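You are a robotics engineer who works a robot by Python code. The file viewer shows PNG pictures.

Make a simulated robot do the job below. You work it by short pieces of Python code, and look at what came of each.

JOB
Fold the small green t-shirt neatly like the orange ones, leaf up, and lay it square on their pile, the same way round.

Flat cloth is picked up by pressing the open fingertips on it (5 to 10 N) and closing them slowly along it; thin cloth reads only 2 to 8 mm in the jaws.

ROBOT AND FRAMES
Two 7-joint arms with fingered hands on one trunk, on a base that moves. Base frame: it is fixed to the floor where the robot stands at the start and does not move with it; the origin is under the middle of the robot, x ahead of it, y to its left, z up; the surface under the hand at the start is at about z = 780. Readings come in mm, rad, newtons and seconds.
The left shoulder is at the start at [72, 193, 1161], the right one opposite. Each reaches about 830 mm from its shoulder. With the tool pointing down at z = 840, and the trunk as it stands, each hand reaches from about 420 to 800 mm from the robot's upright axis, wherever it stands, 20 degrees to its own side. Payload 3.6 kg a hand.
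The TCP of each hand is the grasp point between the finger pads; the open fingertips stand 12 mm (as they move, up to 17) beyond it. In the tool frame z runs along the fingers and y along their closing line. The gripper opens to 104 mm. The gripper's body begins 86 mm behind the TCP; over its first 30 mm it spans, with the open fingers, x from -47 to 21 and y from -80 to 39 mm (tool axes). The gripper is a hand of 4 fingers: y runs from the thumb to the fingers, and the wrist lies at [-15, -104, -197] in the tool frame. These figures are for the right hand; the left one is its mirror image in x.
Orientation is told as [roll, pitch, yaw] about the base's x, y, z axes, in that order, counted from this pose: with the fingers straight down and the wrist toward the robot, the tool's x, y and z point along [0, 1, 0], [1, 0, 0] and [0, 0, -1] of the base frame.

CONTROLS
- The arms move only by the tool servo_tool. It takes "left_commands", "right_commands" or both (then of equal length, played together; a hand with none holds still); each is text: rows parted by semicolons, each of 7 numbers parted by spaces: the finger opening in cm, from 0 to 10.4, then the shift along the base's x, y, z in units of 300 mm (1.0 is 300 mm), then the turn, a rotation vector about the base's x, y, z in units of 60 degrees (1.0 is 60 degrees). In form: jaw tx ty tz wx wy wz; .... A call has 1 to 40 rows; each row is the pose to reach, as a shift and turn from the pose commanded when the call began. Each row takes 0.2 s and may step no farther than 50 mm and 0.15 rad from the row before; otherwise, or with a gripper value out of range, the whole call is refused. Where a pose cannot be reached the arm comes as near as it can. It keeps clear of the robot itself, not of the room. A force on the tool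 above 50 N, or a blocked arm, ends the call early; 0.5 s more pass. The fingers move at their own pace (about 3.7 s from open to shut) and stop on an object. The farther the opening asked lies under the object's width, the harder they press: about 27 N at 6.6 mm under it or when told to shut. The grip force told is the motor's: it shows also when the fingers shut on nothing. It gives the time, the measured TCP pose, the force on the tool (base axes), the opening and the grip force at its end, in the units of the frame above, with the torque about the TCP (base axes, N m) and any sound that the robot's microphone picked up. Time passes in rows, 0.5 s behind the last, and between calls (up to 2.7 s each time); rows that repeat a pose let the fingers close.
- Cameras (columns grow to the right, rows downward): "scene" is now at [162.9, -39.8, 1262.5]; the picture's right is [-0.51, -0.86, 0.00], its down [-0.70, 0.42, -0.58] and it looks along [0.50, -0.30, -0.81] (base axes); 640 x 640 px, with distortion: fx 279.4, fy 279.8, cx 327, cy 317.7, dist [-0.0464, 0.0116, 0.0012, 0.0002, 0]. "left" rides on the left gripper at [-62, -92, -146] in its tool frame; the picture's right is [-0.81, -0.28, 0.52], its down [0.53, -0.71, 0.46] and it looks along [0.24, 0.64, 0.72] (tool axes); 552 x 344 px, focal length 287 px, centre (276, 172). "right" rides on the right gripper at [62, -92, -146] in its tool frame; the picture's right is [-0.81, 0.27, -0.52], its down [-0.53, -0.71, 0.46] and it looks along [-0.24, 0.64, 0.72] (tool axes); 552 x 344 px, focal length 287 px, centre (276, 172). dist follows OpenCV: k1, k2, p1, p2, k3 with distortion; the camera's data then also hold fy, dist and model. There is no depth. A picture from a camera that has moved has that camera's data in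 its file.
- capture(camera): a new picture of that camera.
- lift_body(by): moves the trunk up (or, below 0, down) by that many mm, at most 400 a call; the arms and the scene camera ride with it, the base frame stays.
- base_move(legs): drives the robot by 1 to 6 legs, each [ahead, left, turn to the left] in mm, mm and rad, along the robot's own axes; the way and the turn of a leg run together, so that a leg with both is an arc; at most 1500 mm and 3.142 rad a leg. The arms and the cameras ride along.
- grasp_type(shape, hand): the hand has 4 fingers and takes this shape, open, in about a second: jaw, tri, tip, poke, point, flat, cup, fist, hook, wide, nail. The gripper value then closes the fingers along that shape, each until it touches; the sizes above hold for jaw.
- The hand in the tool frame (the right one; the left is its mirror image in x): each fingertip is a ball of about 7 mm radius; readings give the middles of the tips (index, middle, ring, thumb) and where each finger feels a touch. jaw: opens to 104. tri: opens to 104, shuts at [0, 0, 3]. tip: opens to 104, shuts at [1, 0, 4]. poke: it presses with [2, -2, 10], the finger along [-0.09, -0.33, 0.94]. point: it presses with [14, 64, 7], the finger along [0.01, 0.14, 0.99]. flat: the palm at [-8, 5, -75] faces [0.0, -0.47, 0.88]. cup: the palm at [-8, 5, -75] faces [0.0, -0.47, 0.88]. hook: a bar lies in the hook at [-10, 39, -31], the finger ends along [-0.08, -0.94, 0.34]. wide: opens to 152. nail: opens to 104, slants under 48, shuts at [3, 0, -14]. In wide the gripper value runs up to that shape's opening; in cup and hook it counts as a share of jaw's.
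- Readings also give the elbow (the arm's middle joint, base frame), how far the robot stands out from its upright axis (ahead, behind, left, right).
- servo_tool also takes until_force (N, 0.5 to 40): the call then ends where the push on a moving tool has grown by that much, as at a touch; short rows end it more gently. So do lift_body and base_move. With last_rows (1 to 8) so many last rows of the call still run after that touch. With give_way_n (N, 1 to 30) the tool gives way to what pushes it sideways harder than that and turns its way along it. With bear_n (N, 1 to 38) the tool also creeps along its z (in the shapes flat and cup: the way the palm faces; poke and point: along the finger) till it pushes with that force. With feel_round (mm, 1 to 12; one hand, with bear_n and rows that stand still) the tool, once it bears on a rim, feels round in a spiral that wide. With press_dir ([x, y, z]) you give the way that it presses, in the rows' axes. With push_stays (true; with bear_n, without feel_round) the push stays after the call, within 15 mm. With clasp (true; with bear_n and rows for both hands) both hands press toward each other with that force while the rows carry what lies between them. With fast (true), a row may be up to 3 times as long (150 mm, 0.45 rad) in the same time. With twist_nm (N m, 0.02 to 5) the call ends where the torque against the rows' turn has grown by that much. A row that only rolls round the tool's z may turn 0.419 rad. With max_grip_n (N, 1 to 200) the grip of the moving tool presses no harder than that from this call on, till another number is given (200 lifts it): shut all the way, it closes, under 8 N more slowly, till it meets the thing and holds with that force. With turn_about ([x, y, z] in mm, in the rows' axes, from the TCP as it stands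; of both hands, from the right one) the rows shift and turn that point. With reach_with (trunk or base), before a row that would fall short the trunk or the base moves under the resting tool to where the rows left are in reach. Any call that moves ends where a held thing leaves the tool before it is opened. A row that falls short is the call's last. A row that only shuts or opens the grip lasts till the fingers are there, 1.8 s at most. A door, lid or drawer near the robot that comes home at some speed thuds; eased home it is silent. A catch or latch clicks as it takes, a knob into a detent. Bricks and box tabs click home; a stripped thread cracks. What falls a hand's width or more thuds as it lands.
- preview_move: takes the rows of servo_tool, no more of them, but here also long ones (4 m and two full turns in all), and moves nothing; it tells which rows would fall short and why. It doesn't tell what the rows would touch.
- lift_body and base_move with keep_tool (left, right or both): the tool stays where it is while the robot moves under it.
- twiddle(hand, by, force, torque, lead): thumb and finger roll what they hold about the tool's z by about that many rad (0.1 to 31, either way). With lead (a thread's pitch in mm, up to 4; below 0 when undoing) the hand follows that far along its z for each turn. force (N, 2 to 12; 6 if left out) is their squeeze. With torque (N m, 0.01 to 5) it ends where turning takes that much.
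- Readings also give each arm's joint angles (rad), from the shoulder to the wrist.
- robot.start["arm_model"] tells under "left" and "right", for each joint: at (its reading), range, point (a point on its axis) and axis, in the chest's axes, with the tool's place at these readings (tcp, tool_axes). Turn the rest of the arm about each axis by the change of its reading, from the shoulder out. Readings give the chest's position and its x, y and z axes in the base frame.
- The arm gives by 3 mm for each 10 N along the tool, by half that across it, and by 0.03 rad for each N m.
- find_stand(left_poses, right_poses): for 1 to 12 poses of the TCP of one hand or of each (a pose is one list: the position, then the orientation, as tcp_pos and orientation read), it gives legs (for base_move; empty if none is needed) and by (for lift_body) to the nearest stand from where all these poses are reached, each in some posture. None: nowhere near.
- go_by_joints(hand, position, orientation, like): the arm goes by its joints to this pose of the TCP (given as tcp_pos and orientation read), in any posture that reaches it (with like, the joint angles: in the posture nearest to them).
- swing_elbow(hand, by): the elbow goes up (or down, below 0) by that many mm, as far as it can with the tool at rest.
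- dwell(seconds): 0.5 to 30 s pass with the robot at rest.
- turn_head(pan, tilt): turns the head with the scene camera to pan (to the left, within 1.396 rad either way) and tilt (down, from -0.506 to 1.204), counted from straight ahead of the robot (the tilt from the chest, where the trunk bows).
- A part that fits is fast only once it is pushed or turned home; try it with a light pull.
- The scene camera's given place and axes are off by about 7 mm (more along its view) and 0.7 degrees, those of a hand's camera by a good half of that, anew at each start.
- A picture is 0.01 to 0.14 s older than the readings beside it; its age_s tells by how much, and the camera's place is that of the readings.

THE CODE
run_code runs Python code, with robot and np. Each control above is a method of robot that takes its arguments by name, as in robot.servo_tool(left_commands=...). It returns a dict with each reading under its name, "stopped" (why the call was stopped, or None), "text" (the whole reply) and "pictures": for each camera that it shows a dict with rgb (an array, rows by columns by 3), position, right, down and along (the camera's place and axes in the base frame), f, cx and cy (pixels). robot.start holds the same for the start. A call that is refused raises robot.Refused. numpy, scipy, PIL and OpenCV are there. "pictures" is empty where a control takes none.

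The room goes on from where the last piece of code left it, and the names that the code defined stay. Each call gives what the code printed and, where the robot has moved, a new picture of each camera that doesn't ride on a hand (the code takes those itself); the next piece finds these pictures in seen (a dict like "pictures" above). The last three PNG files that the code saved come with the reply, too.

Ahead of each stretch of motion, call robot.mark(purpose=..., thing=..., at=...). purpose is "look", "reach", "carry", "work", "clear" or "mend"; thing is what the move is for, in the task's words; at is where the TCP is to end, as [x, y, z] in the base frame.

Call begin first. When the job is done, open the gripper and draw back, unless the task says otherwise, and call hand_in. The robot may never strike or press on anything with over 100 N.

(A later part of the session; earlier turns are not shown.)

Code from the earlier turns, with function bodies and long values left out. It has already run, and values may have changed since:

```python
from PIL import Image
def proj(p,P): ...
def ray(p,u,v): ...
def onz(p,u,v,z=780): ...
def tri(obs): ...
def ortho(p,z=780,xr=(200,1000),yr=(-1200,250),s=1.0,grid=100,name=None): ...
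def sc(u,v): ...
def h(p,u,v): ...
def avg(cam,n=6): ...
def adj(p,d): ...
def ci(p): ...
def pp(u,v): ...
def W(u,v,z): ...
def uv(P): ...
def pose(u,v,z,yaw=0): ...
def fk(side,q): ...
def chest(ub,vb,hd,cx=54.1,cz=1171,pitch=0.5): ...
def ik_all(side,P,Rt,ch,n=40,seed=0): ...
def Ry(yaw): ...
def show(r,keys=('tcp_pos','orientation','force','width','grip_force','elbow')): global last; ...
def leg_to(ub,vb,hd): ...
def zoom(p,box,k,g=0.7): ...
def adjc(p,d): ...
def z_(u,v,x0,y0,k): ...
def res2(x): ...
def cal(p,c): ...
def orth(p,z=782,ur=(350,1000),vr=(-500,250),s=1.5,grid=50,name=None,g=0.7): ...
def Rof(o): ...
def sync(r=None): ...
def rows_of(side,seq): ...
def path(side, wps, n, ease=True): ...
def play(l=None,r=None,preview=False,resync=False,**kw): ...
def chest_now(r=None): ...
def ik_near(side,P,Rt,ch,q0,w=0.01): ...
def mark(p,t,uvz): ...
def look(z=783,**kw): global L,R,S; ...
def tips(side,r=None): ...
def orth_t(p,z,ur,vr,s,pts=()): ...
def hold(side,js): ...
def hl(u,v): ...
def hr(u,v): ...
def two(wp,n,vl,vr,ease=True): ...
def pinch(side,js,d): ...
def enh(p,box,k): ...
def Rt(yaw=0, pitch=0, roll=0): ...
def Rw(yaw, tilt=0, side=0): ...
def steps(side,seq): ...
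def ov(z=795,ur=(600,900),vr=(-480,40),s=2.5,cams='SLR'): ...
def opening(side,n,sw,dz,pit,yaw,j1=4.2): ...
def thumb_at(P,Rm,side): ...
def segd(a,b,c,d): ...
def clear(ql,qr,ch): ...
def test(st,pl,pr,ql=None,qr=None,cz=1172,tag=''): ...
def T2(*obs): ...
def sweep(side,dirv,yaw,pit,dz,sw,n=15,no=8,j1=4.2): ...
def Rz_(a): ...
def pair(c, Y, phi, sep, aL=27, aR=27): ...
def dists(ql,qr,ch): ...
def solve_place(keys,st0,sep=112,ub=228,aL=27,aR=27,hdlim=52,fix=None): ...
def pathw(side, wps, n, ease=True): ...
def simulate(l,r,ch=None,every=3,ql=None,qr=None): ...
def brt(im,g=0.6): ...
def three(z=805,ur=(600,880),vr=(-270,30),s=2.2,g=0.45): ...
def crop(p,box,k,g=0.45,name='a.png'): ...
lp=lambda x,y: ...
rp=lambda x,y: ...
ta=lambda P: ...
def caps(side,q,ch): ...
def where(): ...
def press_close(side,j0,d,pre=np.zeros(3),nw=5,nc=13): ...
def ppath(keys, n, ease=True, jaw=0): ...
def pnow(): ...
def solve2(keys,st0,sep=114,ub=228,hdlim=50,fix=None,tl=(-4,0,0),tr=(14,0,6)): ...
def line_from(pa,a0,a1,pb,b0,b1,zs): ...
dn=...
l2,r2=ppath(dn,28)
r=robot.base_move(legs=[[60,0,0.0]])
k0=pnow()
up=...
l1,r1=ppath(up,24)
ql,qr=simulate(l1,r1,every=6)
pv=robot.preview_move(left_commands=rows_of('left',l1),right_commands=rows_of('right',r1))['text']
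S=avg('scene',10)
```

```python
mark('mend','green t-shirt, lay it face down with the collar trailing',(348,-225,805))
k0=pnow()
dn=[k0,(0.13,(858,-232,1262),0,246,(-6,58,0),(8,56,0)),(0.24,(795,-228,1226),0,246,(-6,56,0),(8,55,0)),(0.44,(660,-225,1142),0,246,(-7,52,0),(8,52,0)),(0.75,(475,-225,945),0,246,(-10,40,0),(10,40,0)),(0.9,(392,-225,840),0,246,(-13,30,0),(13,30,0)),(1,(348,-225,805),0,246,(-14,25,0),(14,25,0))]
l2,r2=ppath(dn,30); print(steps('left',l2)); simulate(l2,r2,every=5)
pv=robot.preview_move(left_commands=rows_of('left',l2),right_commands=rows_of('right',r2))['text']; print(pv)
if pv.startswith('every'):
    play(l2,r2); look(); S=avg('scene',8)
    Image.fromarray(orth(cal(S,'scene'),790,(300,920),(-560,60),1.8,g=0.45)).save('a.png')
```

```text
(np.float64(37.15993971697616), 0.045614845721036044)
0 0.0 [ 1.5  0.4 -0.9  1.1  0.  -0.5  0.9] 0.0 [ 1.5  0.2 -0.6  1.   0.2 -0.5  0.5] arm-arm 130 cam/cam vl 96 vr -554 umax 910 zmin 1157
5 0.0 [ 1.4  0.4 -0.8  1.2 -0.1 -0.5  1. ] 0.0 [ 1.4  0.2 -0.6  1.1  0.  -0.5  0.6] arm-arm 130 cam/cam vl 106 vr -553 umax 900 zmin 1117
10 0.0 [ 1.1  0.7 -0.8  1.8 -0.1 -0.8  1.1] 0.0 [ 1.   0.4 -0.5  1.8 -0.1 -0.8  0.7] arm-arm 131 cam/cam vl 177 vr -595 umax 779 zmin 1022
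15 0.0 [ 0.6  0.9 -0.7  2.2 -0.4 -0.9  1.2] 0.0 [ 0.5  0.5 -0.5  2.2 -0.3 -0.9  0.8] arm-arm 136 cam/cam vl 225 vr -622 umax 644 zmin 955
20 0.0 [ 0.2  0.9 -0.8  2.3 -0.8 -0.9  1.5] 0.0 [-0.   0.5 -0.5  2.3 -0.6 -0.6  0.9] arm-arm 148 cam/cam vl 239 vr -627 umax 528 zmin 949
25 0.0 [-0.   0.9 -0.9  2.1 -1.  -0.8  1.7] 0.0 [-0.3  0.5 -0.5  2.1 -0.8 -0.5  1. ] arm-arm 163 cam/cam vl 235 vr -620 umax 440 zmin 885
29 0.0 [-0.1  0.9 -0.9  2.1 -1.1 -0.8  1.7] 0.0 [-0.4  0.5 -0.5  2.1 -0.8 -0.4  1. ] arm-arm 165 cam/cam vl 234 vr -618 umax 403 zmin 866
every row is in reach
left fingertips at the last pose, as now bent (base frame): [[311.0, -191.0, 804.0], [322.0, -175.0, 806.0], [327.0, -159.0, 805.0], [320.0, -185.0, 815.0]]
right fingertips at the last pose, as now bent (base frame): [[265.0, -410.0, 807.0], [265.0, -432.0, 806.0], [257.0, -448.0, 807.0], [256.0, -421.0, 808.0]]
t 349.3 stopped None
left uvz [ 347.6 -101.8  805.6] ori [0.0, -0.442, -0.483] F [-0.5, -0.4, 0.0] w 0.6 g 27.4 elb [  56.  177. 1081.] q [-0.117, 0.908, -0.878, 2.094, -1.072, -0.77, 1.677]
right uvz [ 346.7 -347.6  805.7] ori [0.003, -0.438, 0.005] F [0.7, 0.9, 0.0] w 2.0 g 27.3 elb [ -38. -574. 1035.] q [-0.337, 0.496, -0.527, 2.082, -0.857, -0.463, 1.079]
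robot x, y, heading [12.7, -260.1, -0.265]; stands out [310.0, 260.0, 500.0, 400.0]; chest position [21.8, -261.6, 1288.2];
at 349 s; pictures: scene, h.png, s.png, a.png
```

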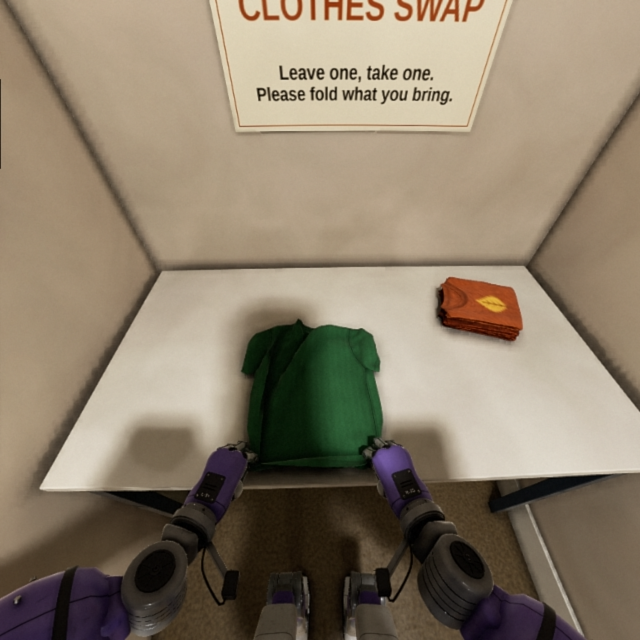

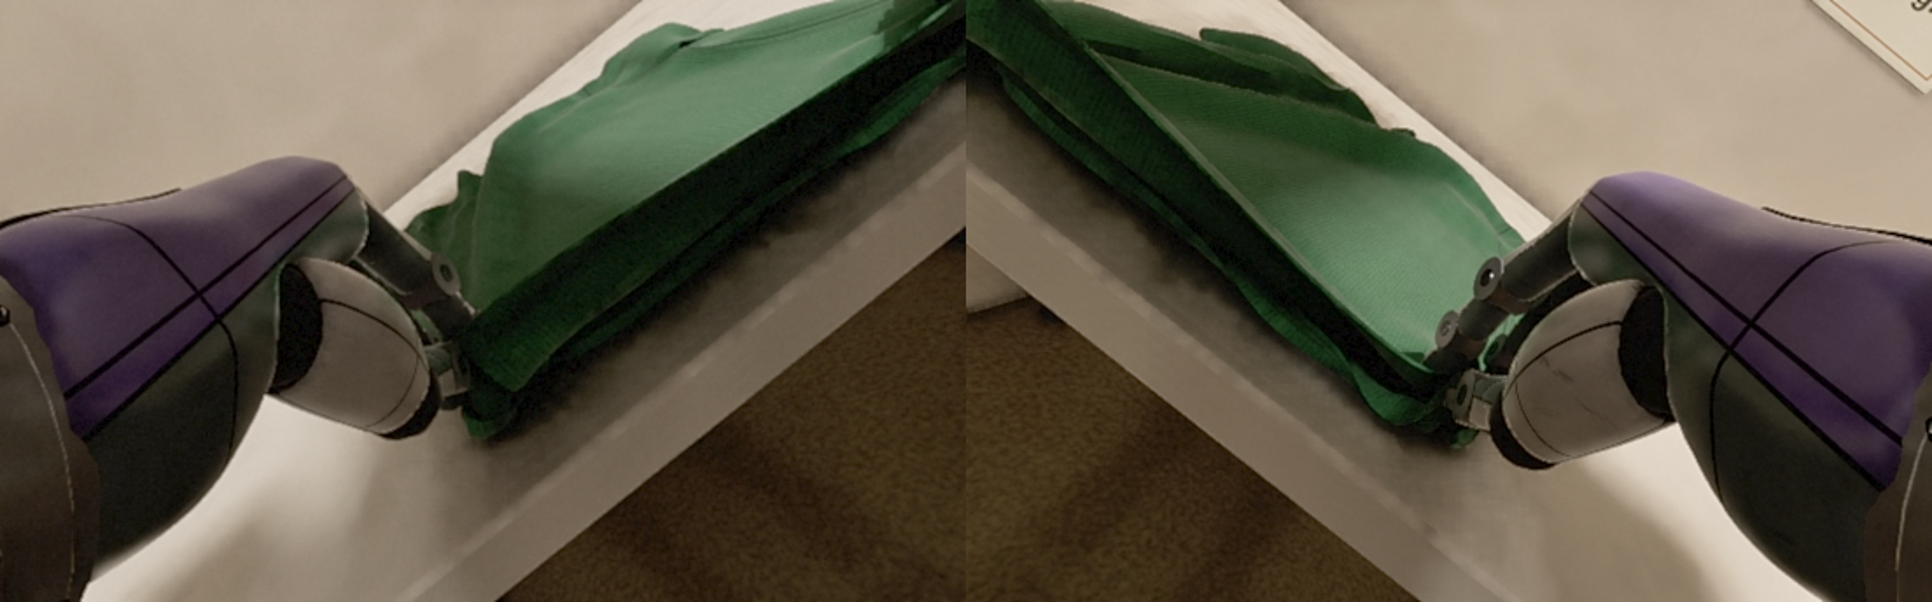

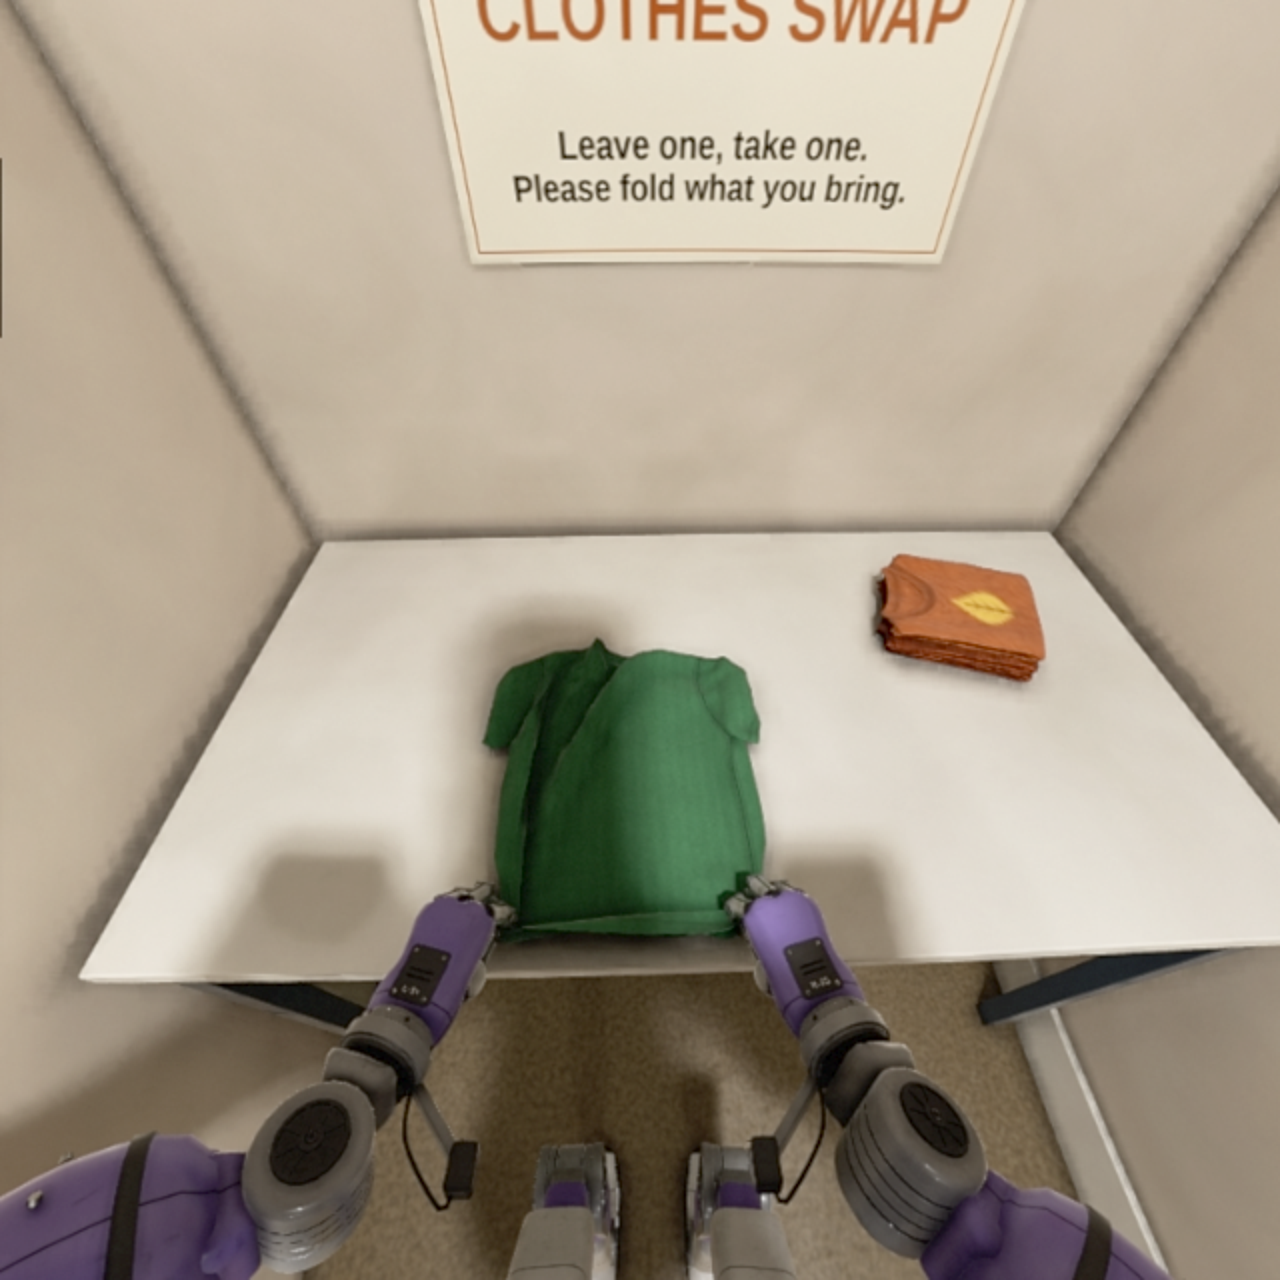

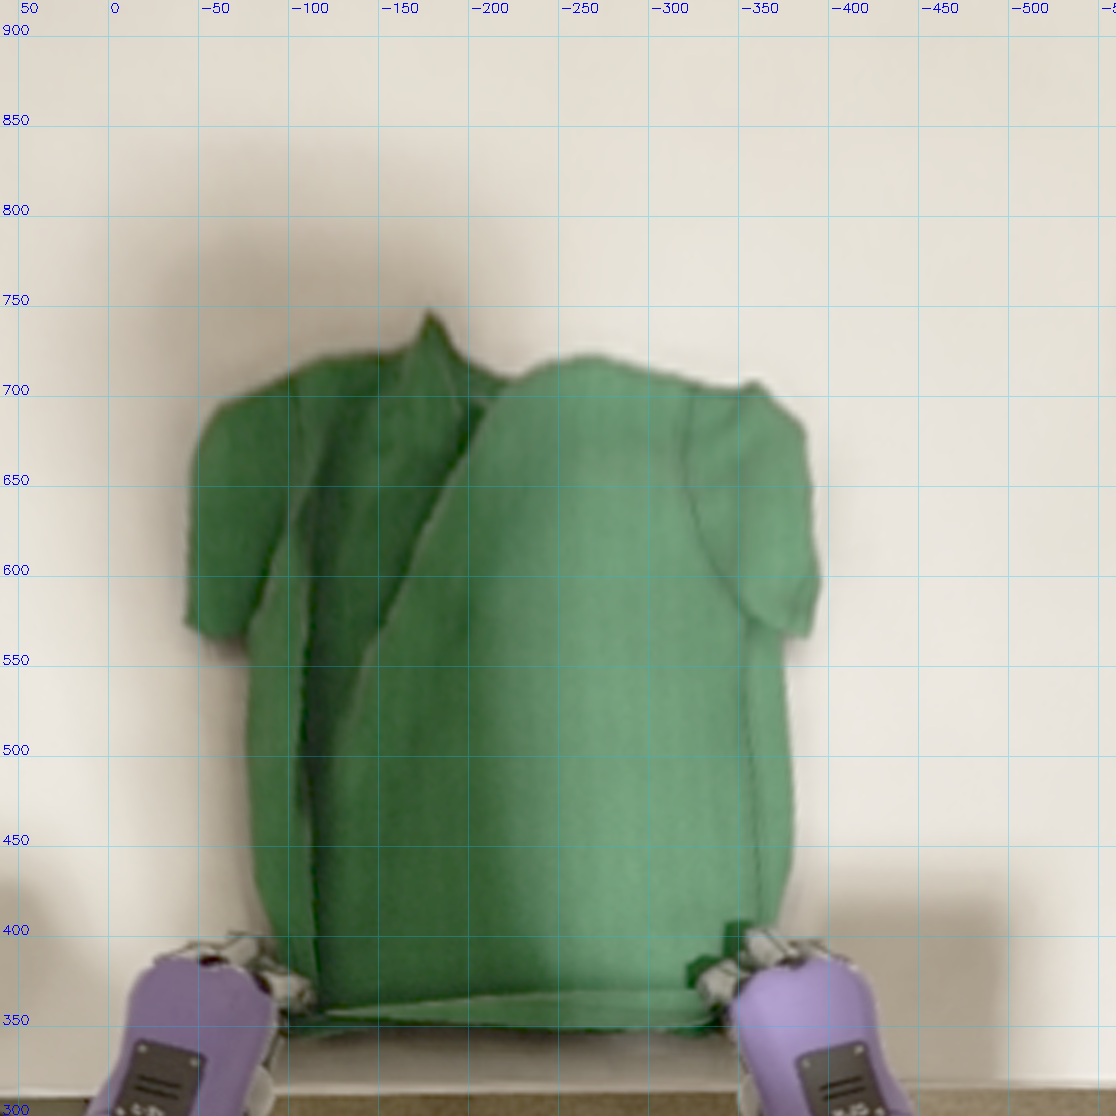

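```python
k0=pnow()
up=[k0,(0.35,(470,-225,965),0,246,(-14,38,0),(14,38,0)),(0.7,(545,-225,1170),0,246,(-12,46,0),(12,46,0)),(1,(550,-225,1300),0,246,(-12,48,0),(12,48,0))]
l1,r1=ppath(up,20); print(steps('left',l1)); ql,qr=simulate(l1,r1,every=3); play(l1,r1,preview=True)
# later: down in front of the edge, in the present base position's terms (shift +285)
dn=[(0,*up[-1][1:]),(0.45,(555,-225,1060),0,246,(-12,46,0),(12,46,0)),(0.75,(630,-225,900),0,246,(-10,42,0),(10,42,0)),(1,(725,-225,835),0,246,(-10,38,0),(10,38,0))]
l2,r2=ppath(dn,20); simulate(l2,r2,every=3,ql=ql,qr=qr)
```

```text
(np.float64(42.82077205901341), 0.033928875116471593)
0 0.0 [-0.1  0.9 -0.9  2.1 -1.  -0.8  1.7] 0.0 [-0.3  0.5 -0.5  2.1 -0.8 -0.5  1.1] arm-arm 166 cam/cam vl 234 vr -631 umax 414 zmin 874
3 0.0 [-0.   1.  -0.8  2.2 -0.9 -0.8  1.6] 0.0 [-0.2  0.6 -0.6  2.2 -0.7 -0.6  1. ] arm-arm 169 cam/cam vl 243 vr -646 umax 459 zmin 913
6 0.0 [ 0.1  1.  -0.8  2.3 -0.7 -0.8  1.5] 0.0 [ 0.   0.6 -0.6  2.3 -0.5 -0.7  0.9] arm-arm 173 cam/cam vl 255 vr -663 umax 512 zmin 966
9 0.0 [ 0.4  1.1 -0.7  2.5 -0.4 -0.9  1.3] 0.0 [ 0.3  0.6 -0.6  2.4 -0.3 -0.9  0.8] arm-arm 170 cam/cam vl 263 vr -670 umax 562 zmin 970
12 0.041 [ 0.8  1.1 -0.7  2.5 -0.  -1.   1.2] 0.0 [ 0.7  0.6 -0.5  2.5 -0.  -1.2  0.7] arm-arm 165 cam/cam vl 263 vr -659 umax 598 zmin 992
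15 0.073 [ 1.1  1.1 -0.7  2.5  0.3 -1.2  1.1] 0.0 [ 0.9  0.5 -0.5  2.5  0.2 -1.4  0.7] arm-arm 167 cam/cam vl 266 vr -648 umax 604 zmin 1027
18 0.001 [ 1.3  1.1 -0.7  2.5  0.4 -1.2  1.1] 0.0 [ 1.1  0.5 -0.5  2.5  0.3 -1.5  0.6] arm-arm 164 cam/cam vl 263 vr -637 umax 599 zmin 1060
19 0.0 [ 1.3  1.1 -0.7  2.5  0.5 -1.3  1.1] 0.0 [ 1.1  0.5 -0.4  2.5  0.3 -1.6  0.6] arm-arm 164 cam/cam vl 261 vr -635 umax 599 zmin 1067
left hand would fall short: row 13, 14, 15, 16, 17, 18, 19, 20 (row 13: joint 4 at its end (1 is at the shoulder); short by 33.0 mm and 0.017 rad; another posture of the arm reaches the last pose; with reach_with the robot looks for a place from which the rows are in reach)
left fingertips at the last pose, as now bent (base frame): [[507.0, -239.0, 1301.0], [518.0, -223.0, 1303.0], [522.0, -207.0, 1301.0], [513.0, -232.0, 1313.0]]
right fingertips at the last pose, as now bent (base frame): [[460.0, -459.0, 1306.0], [460.0, -481.0, 1305.0], [451.0, -497.0, 1303.0], [451.0, -470.0, 1304.0]]
0 0.009 [ 1.3  1.1 -0.7  2.5  0.4 -1.2  1.1] 0.0 [ 1.1  0.5 -0.5  2.5  0.3 -1.5  0.6] arm-arm 164 cam/cam vl 263 vr -638 umax 600 zmin 1056
3 0.064 [ 1.1  1.1 -0.8  2.5  0.2 -1.1  1.2] 0.0 [ 0.8  0.5 -0.5  2.5  0.1 -1.3  0.7] arm-arm 166 cam/cam vl 272 vr -651 umax 606 zmin 1015
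6 0.0 [ 0.8  1.1 -0.9  2.5 -0.2 -1.   1.4] 0.0 [ 0.6  0.6 -0.5  2.4 -0.1 -1.1  0.7] arm-arm 164 cam/cam vl 269 vr -659 umax 602 zmin 981
9 0.0 [ 0.6  1.  -1.   2.3 -0.6 -0.9  1.5] 0.0 [ 0.3  0.5 -0.6  2.2 -0.4 -0.8  0.8] arm-arm 162 cam/cam vl 254 vr -647 umax 609 zmin 957
12 0.0 [ 0.6  0.8 -1.   1.8 -0.8 -0.7  1.7] 0.0 [ 0.4  0.4 -0.5  1.8 -0.5 -0.5  0.9] arm-arm 150 cam/cam vl 207 vr -598 umax 660 zmin 937
15 0.0 [ 0.7  0.6 -1.   1.5 -0.9 -0.5  1.8] 0.0 [ 0.5  0.2 -0.5  1.4 -0.6 -0.3  1. ] arm-arm 148 cam/cam vl 161 vr -558 umax 716 zmin 890
18 0.0 [ 0.8  0.5 -0.9  1.1 -1.  -0.3  1.9] 0.0 [ 0.7  0.1 -0.4  1.1 -0.7 -0.1  1. ] arm-arm 147 cam/cam vl 117 vr -523 umax 765 zmin 867
19 0.0 [ 0.8  0.4 -0.9  1.  -1.1 -0.3  2. ] 0.0 [ 0.7  0.1 -0.4  1.  -0.7 -0.1  1. ] arm-arm 147 cam/cam vl 105 vr -514 umax 776 zmin 864
at 349 s; pictures: scene
```

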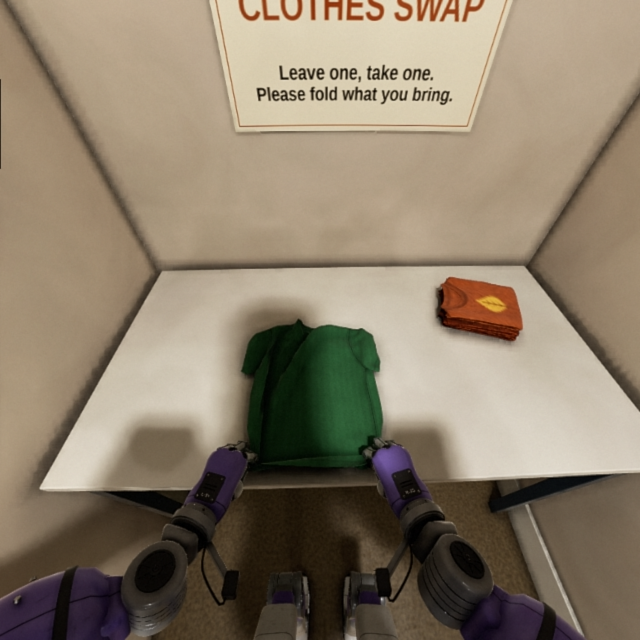

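```python
mark('mend','green t-shirt, lift it off to turn it face up',(275,-230,1290))
k0=pnow()
up=[k0,(0.35,(490,-232,960),0,246,(-14,38,0),(14,38,0)),(0.7,(580,-238,1160),0,246,(-13,44,0),(13,44,0)),(1,(585,-240,1292),0,246,(-12,45,0),(12,45,0))]
l1,r1=ppath(up,19); print(steps('left',l1))
pv=robot.preview_move(left_commands=rows_of('left',l1),right_commands=rows_of('right',r1))['text']; print(pv)
if pv.startswith('every'):
    play(l1,r1)
    r=robot.base_move(legs=[leg_to(-235,-240,0)]); show(r); sync(); where(); print(pnow()); look()
```

```text
(np.float64(45.786810966576205), 0.035874742634371584)
every row is in reach
left fingertips at the last pose, as now bent (base frame): [[538.0, -262.0, 1292.0], [548.0, -246.0, 1295.0], [552.0, -230.0, 1293.0], [544.0, -255.0, 1304.0]]
right fingertips at the last pose, as now bent (base frame): [[491.0, -482.0, 1297.0], [491.0, -504.0, 1297.0], [482.0, -520.0, 1295.0], [482.0, -493.0, 1296.0]]
t 353.6 stopped None
left uvz [ 583.8 -116.8 1292.3] ori [-0.002, -0.789, -0.45] F [-1.1, -0.3, -0.3] w 0.6 g 27.6 elb [ 304.  172. 1198.] q [1.281, 0.899, -0.641, 2.372, 0.466, -1.316, 0.927]
right uvz [ 584.  -362.7 1293. ] ori [-0.005, -0.787, -0.028] F [0.7, 1.5, -0.5] w 2.0 g 26.3 elb [ 324. -606. 1142.] q [1.166, 0.578, -0.482, 2.334, 0.374, -1.454, 0.674]
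robot x, y, heading [12.7, -260.1, -0.265]; stands out [540.0, 260.0, 500.0, 430.0]; chest position [21.4, -261.5, 1288.8]; 
t 356.4 stopped None
left uvz [ 265.6  -95.9 1292.9] ori [-0.002, -0.791, -0.428] F [-0.7, -0.7, -0.5] w 0.6 g 27.1 elb [ -20.  187. 1198.] q [1.279, 0.901, -0.641, 2.372, 0.464, -1.314, 0.929]
right uvz [ 271.3 -341.6 1293.2] ori [-0.005, -0.789, -0.005] F [0.2, 1.1, -0.2] w 2.0 g 27.0 elb [  17. -591. 1142.] q [1.166, 0.578, -0.482, 2.334, 0.374, -1.452, 0.675]
robot x, y, heading [-292.5, -173.8, -0.246]; stands out [540.0, 260.0, 500.0, 430.0]; chest position [-282.1, -176.4, 1288.8]; 
base [-242. -239.    0.] -0.2
(0, (np.float64(268.4319870277428), np.float64(-218.7402817048971), np.float64(1293.0500000000002)), np.float64(1.317711717288546), 245.69552295473352, (np.float64(-11.9), np.float64(45.3), np.float64(-0.1)), (np.float64(12.3), np.float64(45.2), np.float64(-0.3)))
at 359 s; pictures: scene, h.png, s.png
```

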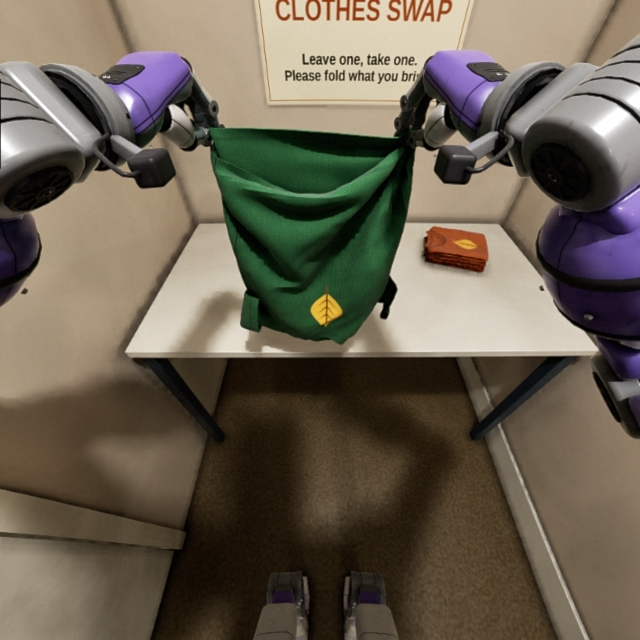

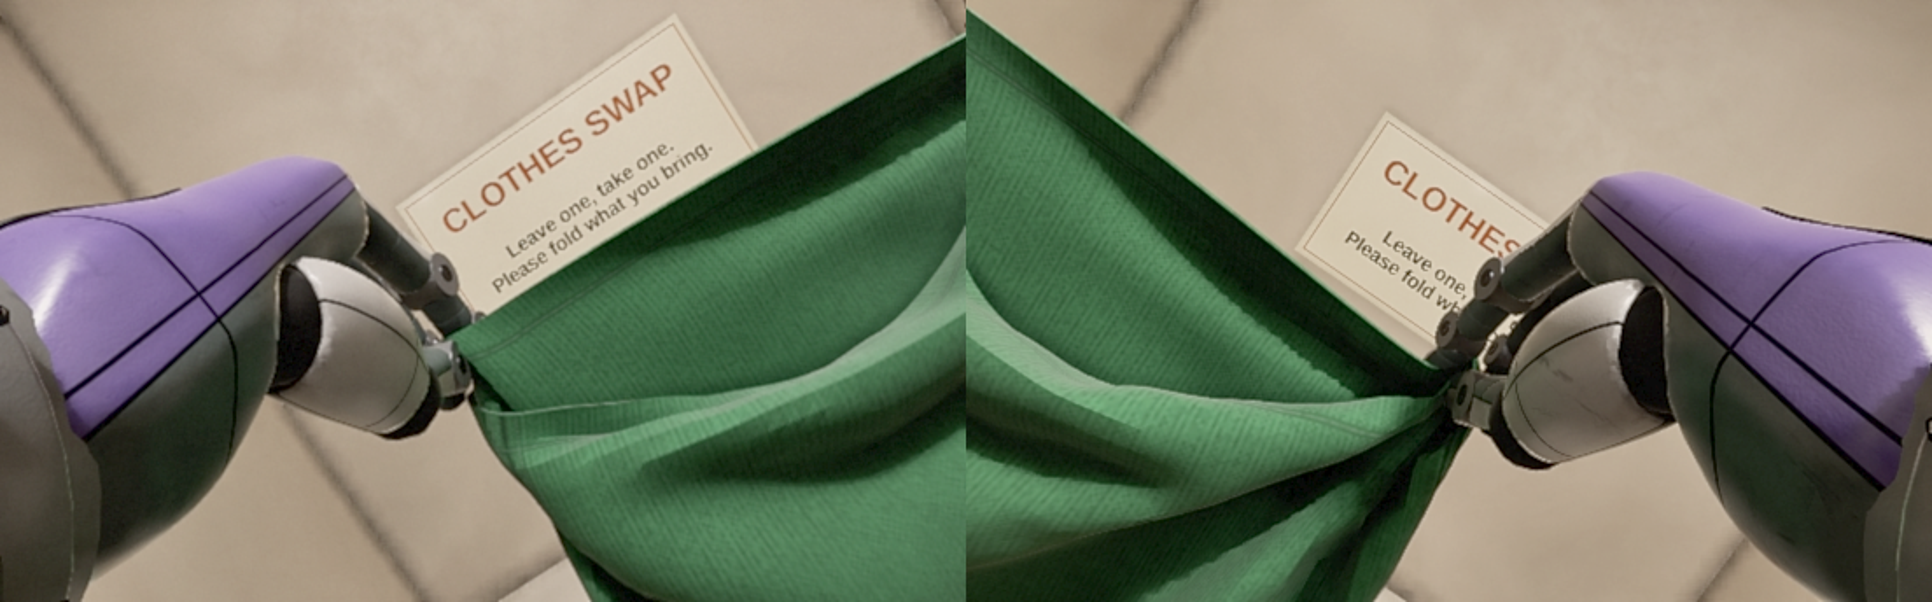

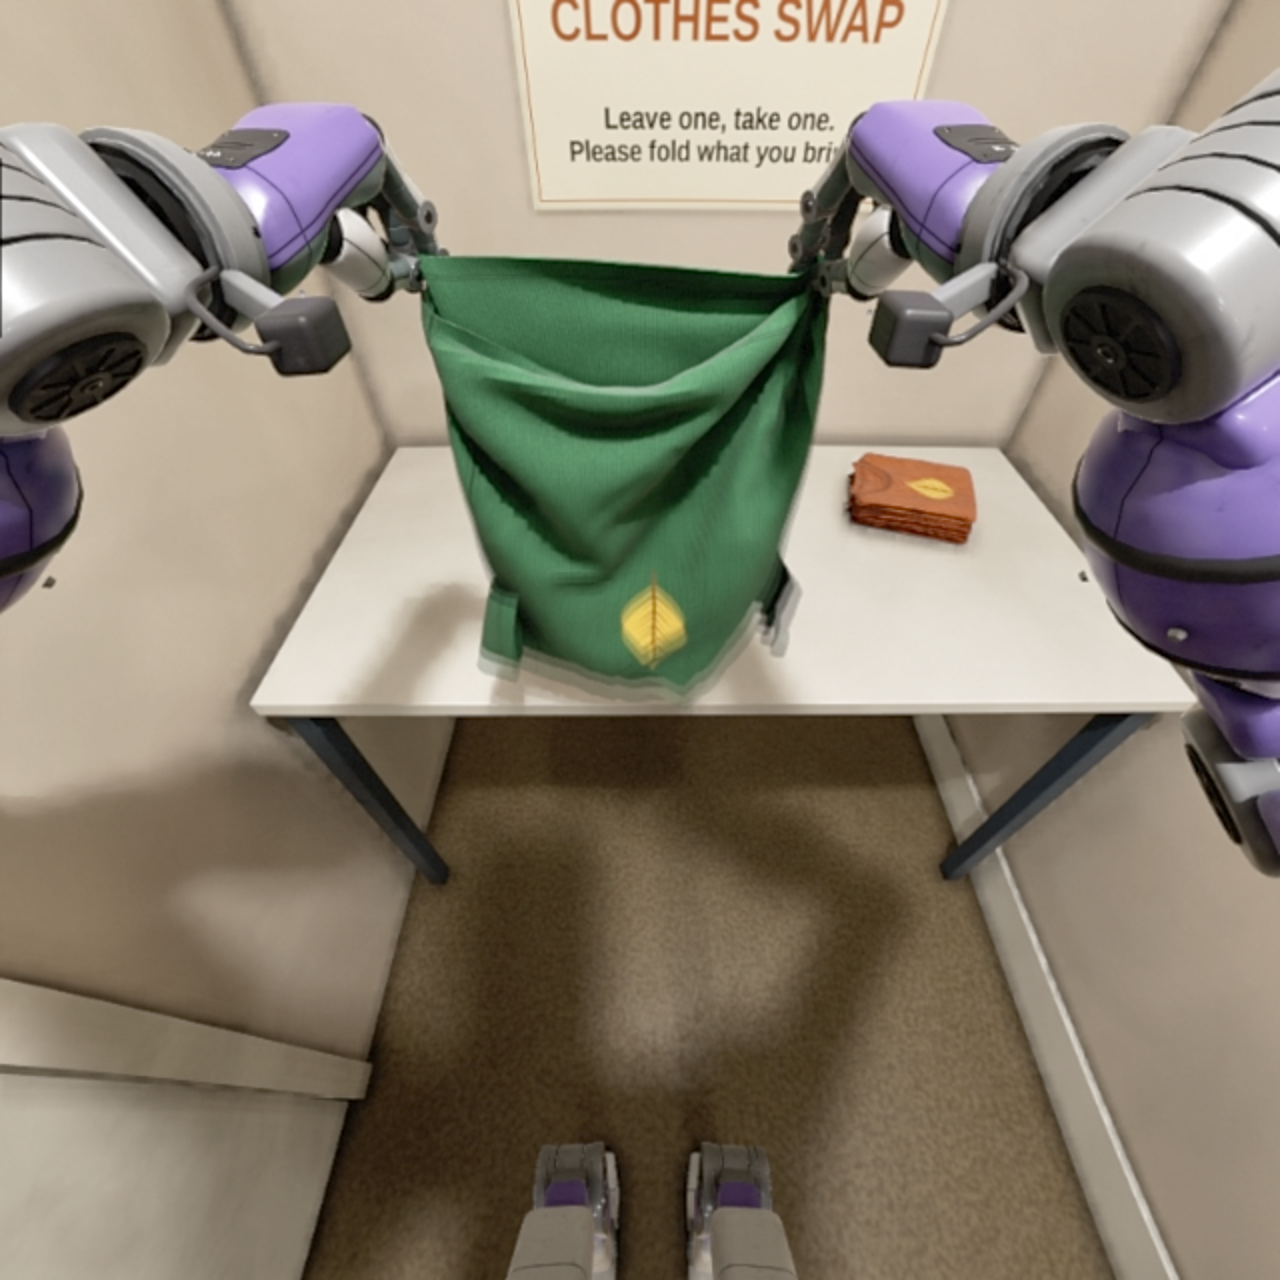

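```python
mark('mend','green t-shirt, draw it face up over the table edge',(420,-235,840))
k0=pnow()
dn=[k0,(0.45,(245,-230,1050),0,246,(-12,42,0),(12,42,0)),(0.75,(315,-235,890),0,246,(-10,40,0),(10,40,0)),(1,(415,-238,840),0,246,(-10,36,0),(10,36,0))]
l2,r2=ppath(dn,24); print(steps('left',l2)); simulate(l2,r2,every=4)
pv=robot.preview_move(left_commands=rows_of('left',l2),right_commands=rows_of('right',r2))['text']; print(pv)
if pv.startswith('every'): play(l2,r2); look()
```

```text
(np.float64(34.503155266528196), 0.011133639557112749)
0 0.0 [ 1.2  0.9 -0.6  2.4  0.4 -1.3  0.9] 0.0 [ 1.1  0.6 -0.5  2.4  0.4 -1.4  0.7] arm-arm 163 cam/cam vl 244 vr -649 umax 318 zmin 1079
4 0.0 [ 1.   1.  -0.7  2.5  0.2 -1.2  1. ] 0.0 [ 0.9  0.7 -0.5  2.4  0.2 -1.3  0.7] arm-arm 163 cam/cam vl 254 vr -665 umax 303 zmin 1037
8 0.0 [ 0.7  1.  -0.8  2.4 -0.1 -1.   1.1] 0.0 [ 0.6  0.7 -0.5  2.4 -0.1 -1.   0.8] arm-arm 163 cam/cam vl 252 vr -673 umax 296 zmin 998
12 0.0 [ 0.5  0.8 -0.8  2.1 -0.5 -0.8  1.3] 0.0 [ 0.3  0.6 -0.6  2.1 -0.3 -0.7  0.9] arm-arm 158 cam/cam vl 225 vr -652 umax 308 zmin 967
16 0.0 [ 0.6  0.6 -0.8  1.6 -0.7 -0.5  1.4] 0.0 [ 0.4  0.4 -0.5  1.6 -0.5 -0.4  1. ] arm-arm 148 cam/cam vl 164 vr -595 umax 368 zmin 912
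20 0.0 [ 0.7  0.4 -0.8  1.2 -0.8 -0.3  1.5] 0.0 [ 0.6  0.3 -0.5  1.2 -0.6 -0.2  1. ] arm-arm 147 cam/cam vl 116 vr -559 umax 430 zmin 879
23 0.0 [ 0.8  0.3 -0.8  1.  -0.8 -0.2  1.5] 0.0 [ 0.7  0.2 -0.5  1.  -0.6 -0.2  1. ] arm-arm 146 cam/cam vl 87 vr -540 umax 467 zmin 874
every row is in reach
left fingertips at the last pose, as now bent (base frame): [[375.0, -220.0, 839.0], [385.0, -204.0, 841.0], [389.0, -188.0, 840.0], [383.0, -213.0, 851.0]]
right fingertips at the last pose, as now bent (base frame): [[329.0, -440.0, 843.0], [328.0, -462.0, 842.0], [318.0, -477.0, 842.0], [320.0, -450.0, 843.0]]
t 365.9 stopped None
left uvz [ 414.9 -115.7  839.4] ori [0.002, -0.628, -0.419] F [-1.1, -0.5, -0.5] w 0.6 g 26.8 elb [ -34.   30. 1037.] q [0.796, 0.311, -0.764, 1.009, -0.81, -0.239, 1.487]
right uvz [ 415.6 -361.4  839.9] ori [0.002, -0.627, -0.07] F [0.4, 1.2, -0.4] w 2.0 g 26.8 elb [ -46. -485. 1024.] q [0.731, 0.218, -0.534, 1.005, -0.541, -0.164, 1.002]
robot x, y, heading [-292.7, -173.8, -0.246]; stands out [680.0, 260.0, 350.0, 320.0]; chest position [-281.4, -176.5, 1288.8];
at 368 s; pictures: scene, h.png, s.png
```

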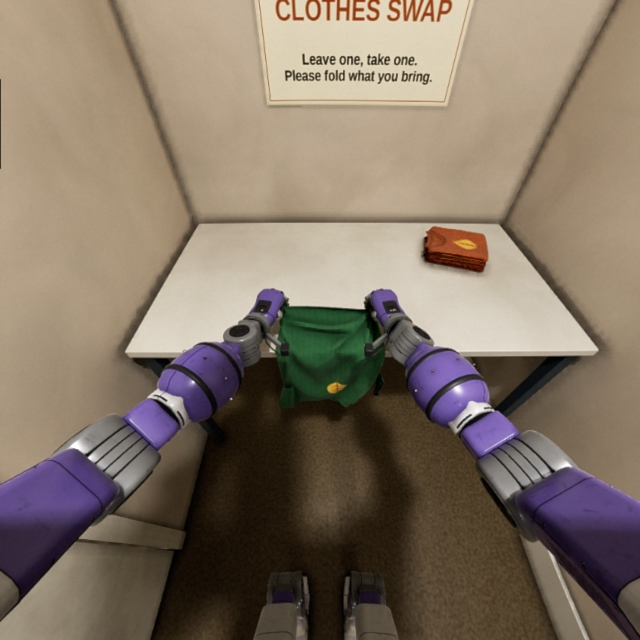

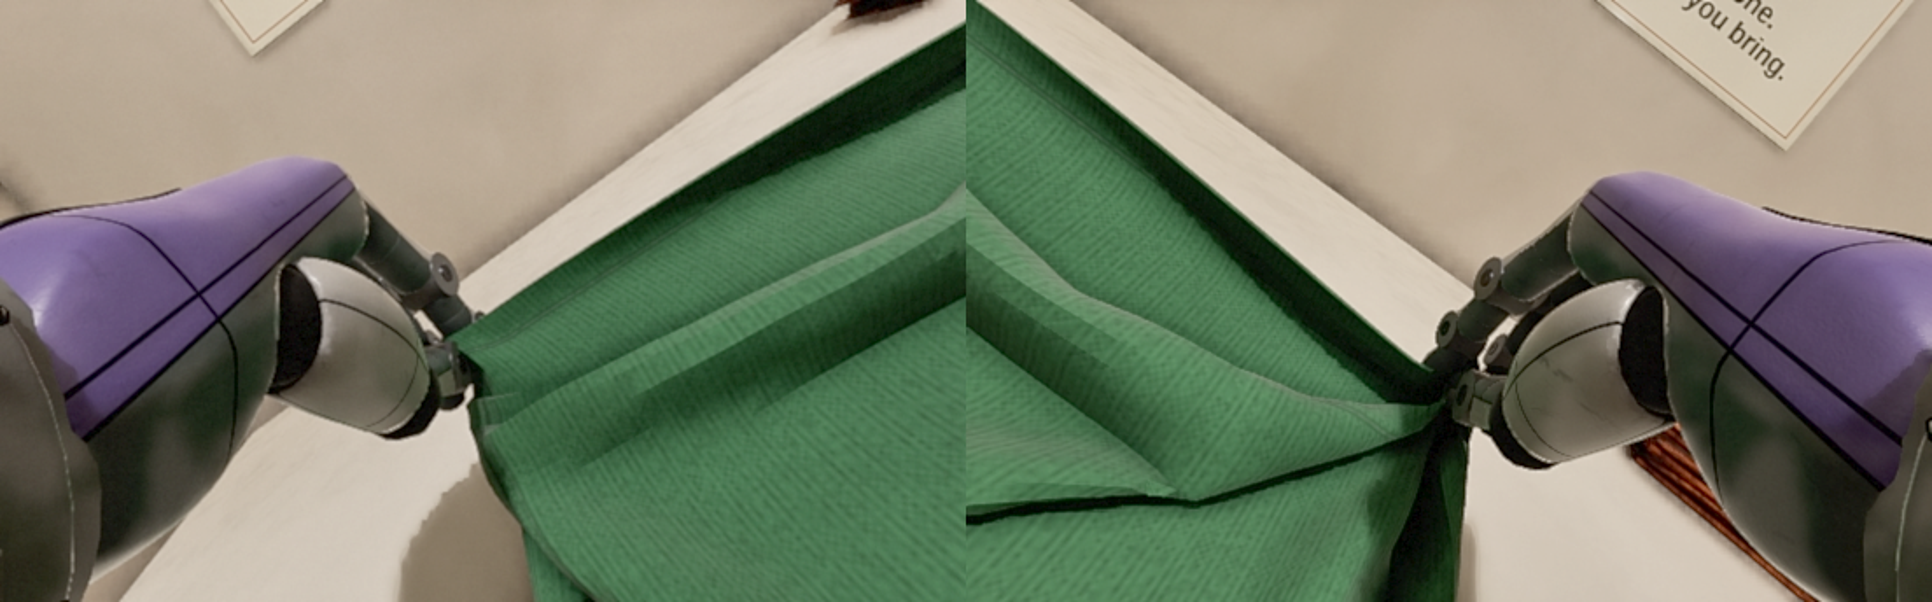

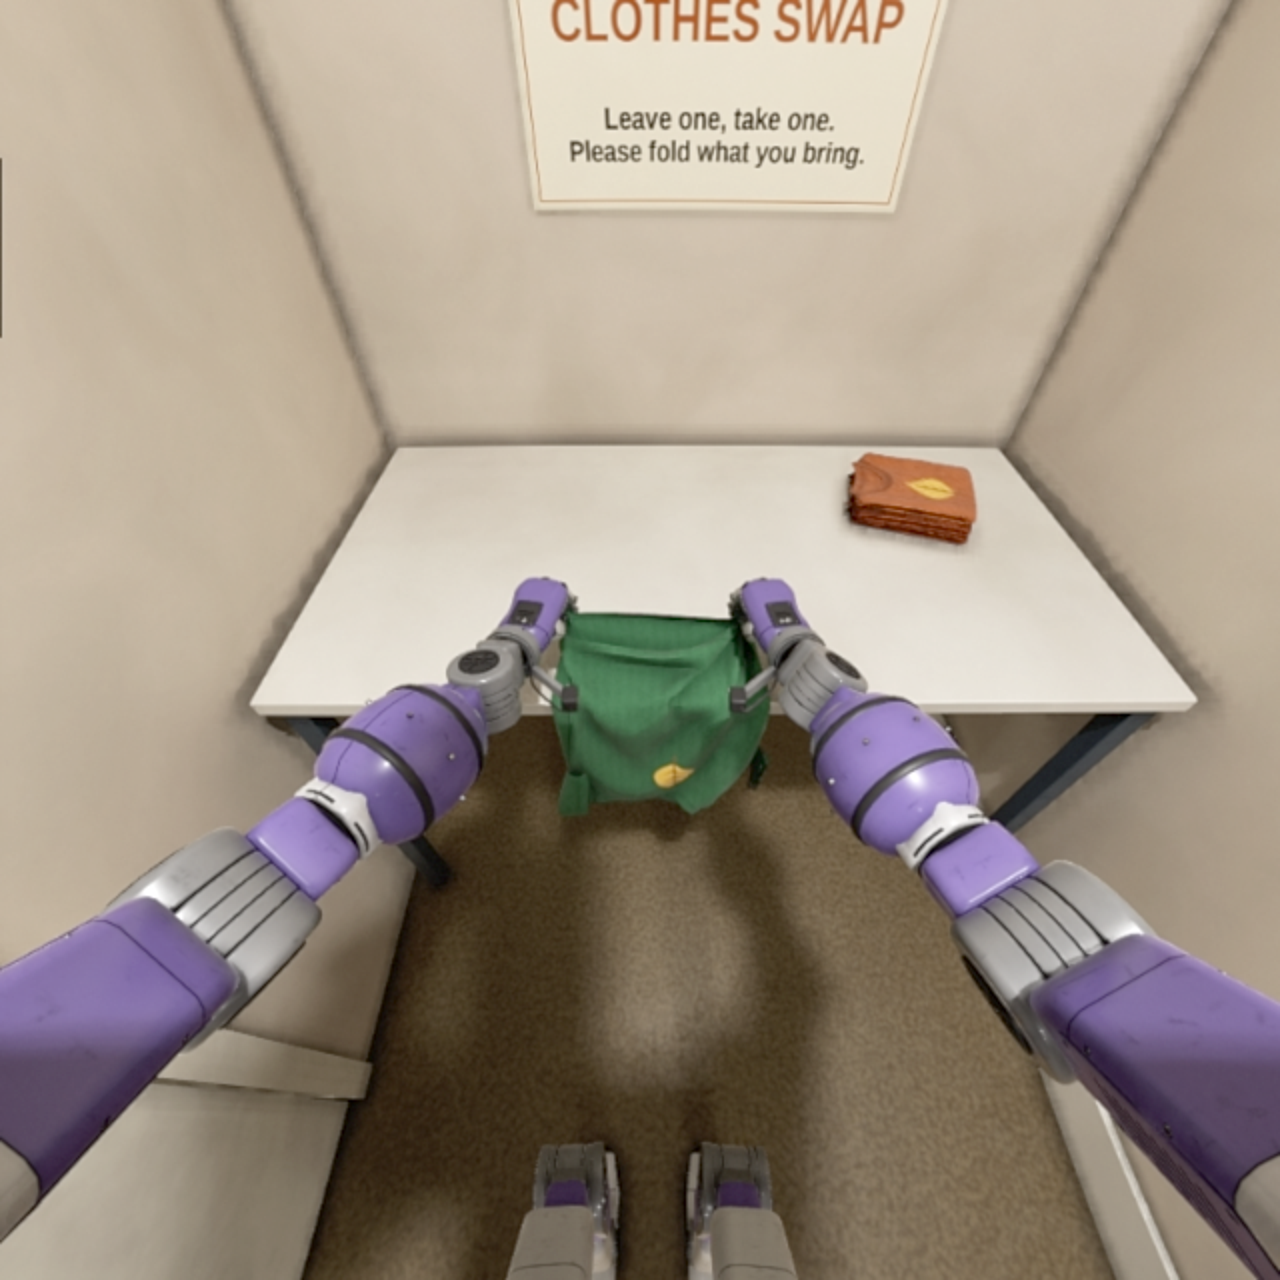

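```python
mark('mend','green t-shirt, draw it face up over the table edge',(660,-238,840))
r=robot.base_move(legs=[[245,0,0]]); show(r); sync(); where(); print(pnow()); look(); S=avg('scene',8)
Image.fromarray(orth(cal(S,'scene'),790,(180,780),(-560,60),1.8,g=0.45)).save('a.png')
```

```text
t 370.6 stopped None
left uvz [ 663.4 -115.5  839.5] ori [0.002, -0.628, -0.419] F [-0.5, -0.6, -0.3] w 0.6 g 27.1 elb [ 213.   30. 1037.] q [0.798, 0.312, -0.764, 1.009, -0.808, -0.239, 1.485]
right uvz [ 663.5 -361.5  839.5] ori [0.002, -0.627, -0.07] F [0.5, 1.1, -0.1] w 2.0 g 27.0 elb [ 201. -485. 1023.] q [0.731, 0.218, -0.534, 1.005, -0.543, -0.166, 1.002]
robot x, y, heading [-50.3, -235.2, -0.247]; stands out [690.0, 260.0, 350.0, 320.0]; chest position [-40.5, -236.4, 1288.8]; 
base [   8. -240.    0.] -0.3
(0, (np.float64(663.486994349709), np.float64(-238.50151116667826), np.float64(839.5)), np.float64(0.022100708307448258), 246.07765034638967, (np.float64(-10.1), np.float64(36.0), np.float64(0.1)), (np.float64(9.9), np.float64(35.9), np.float64(0.1)))
at 371 s; pictures: scene, h.png, s.png, a.png
```

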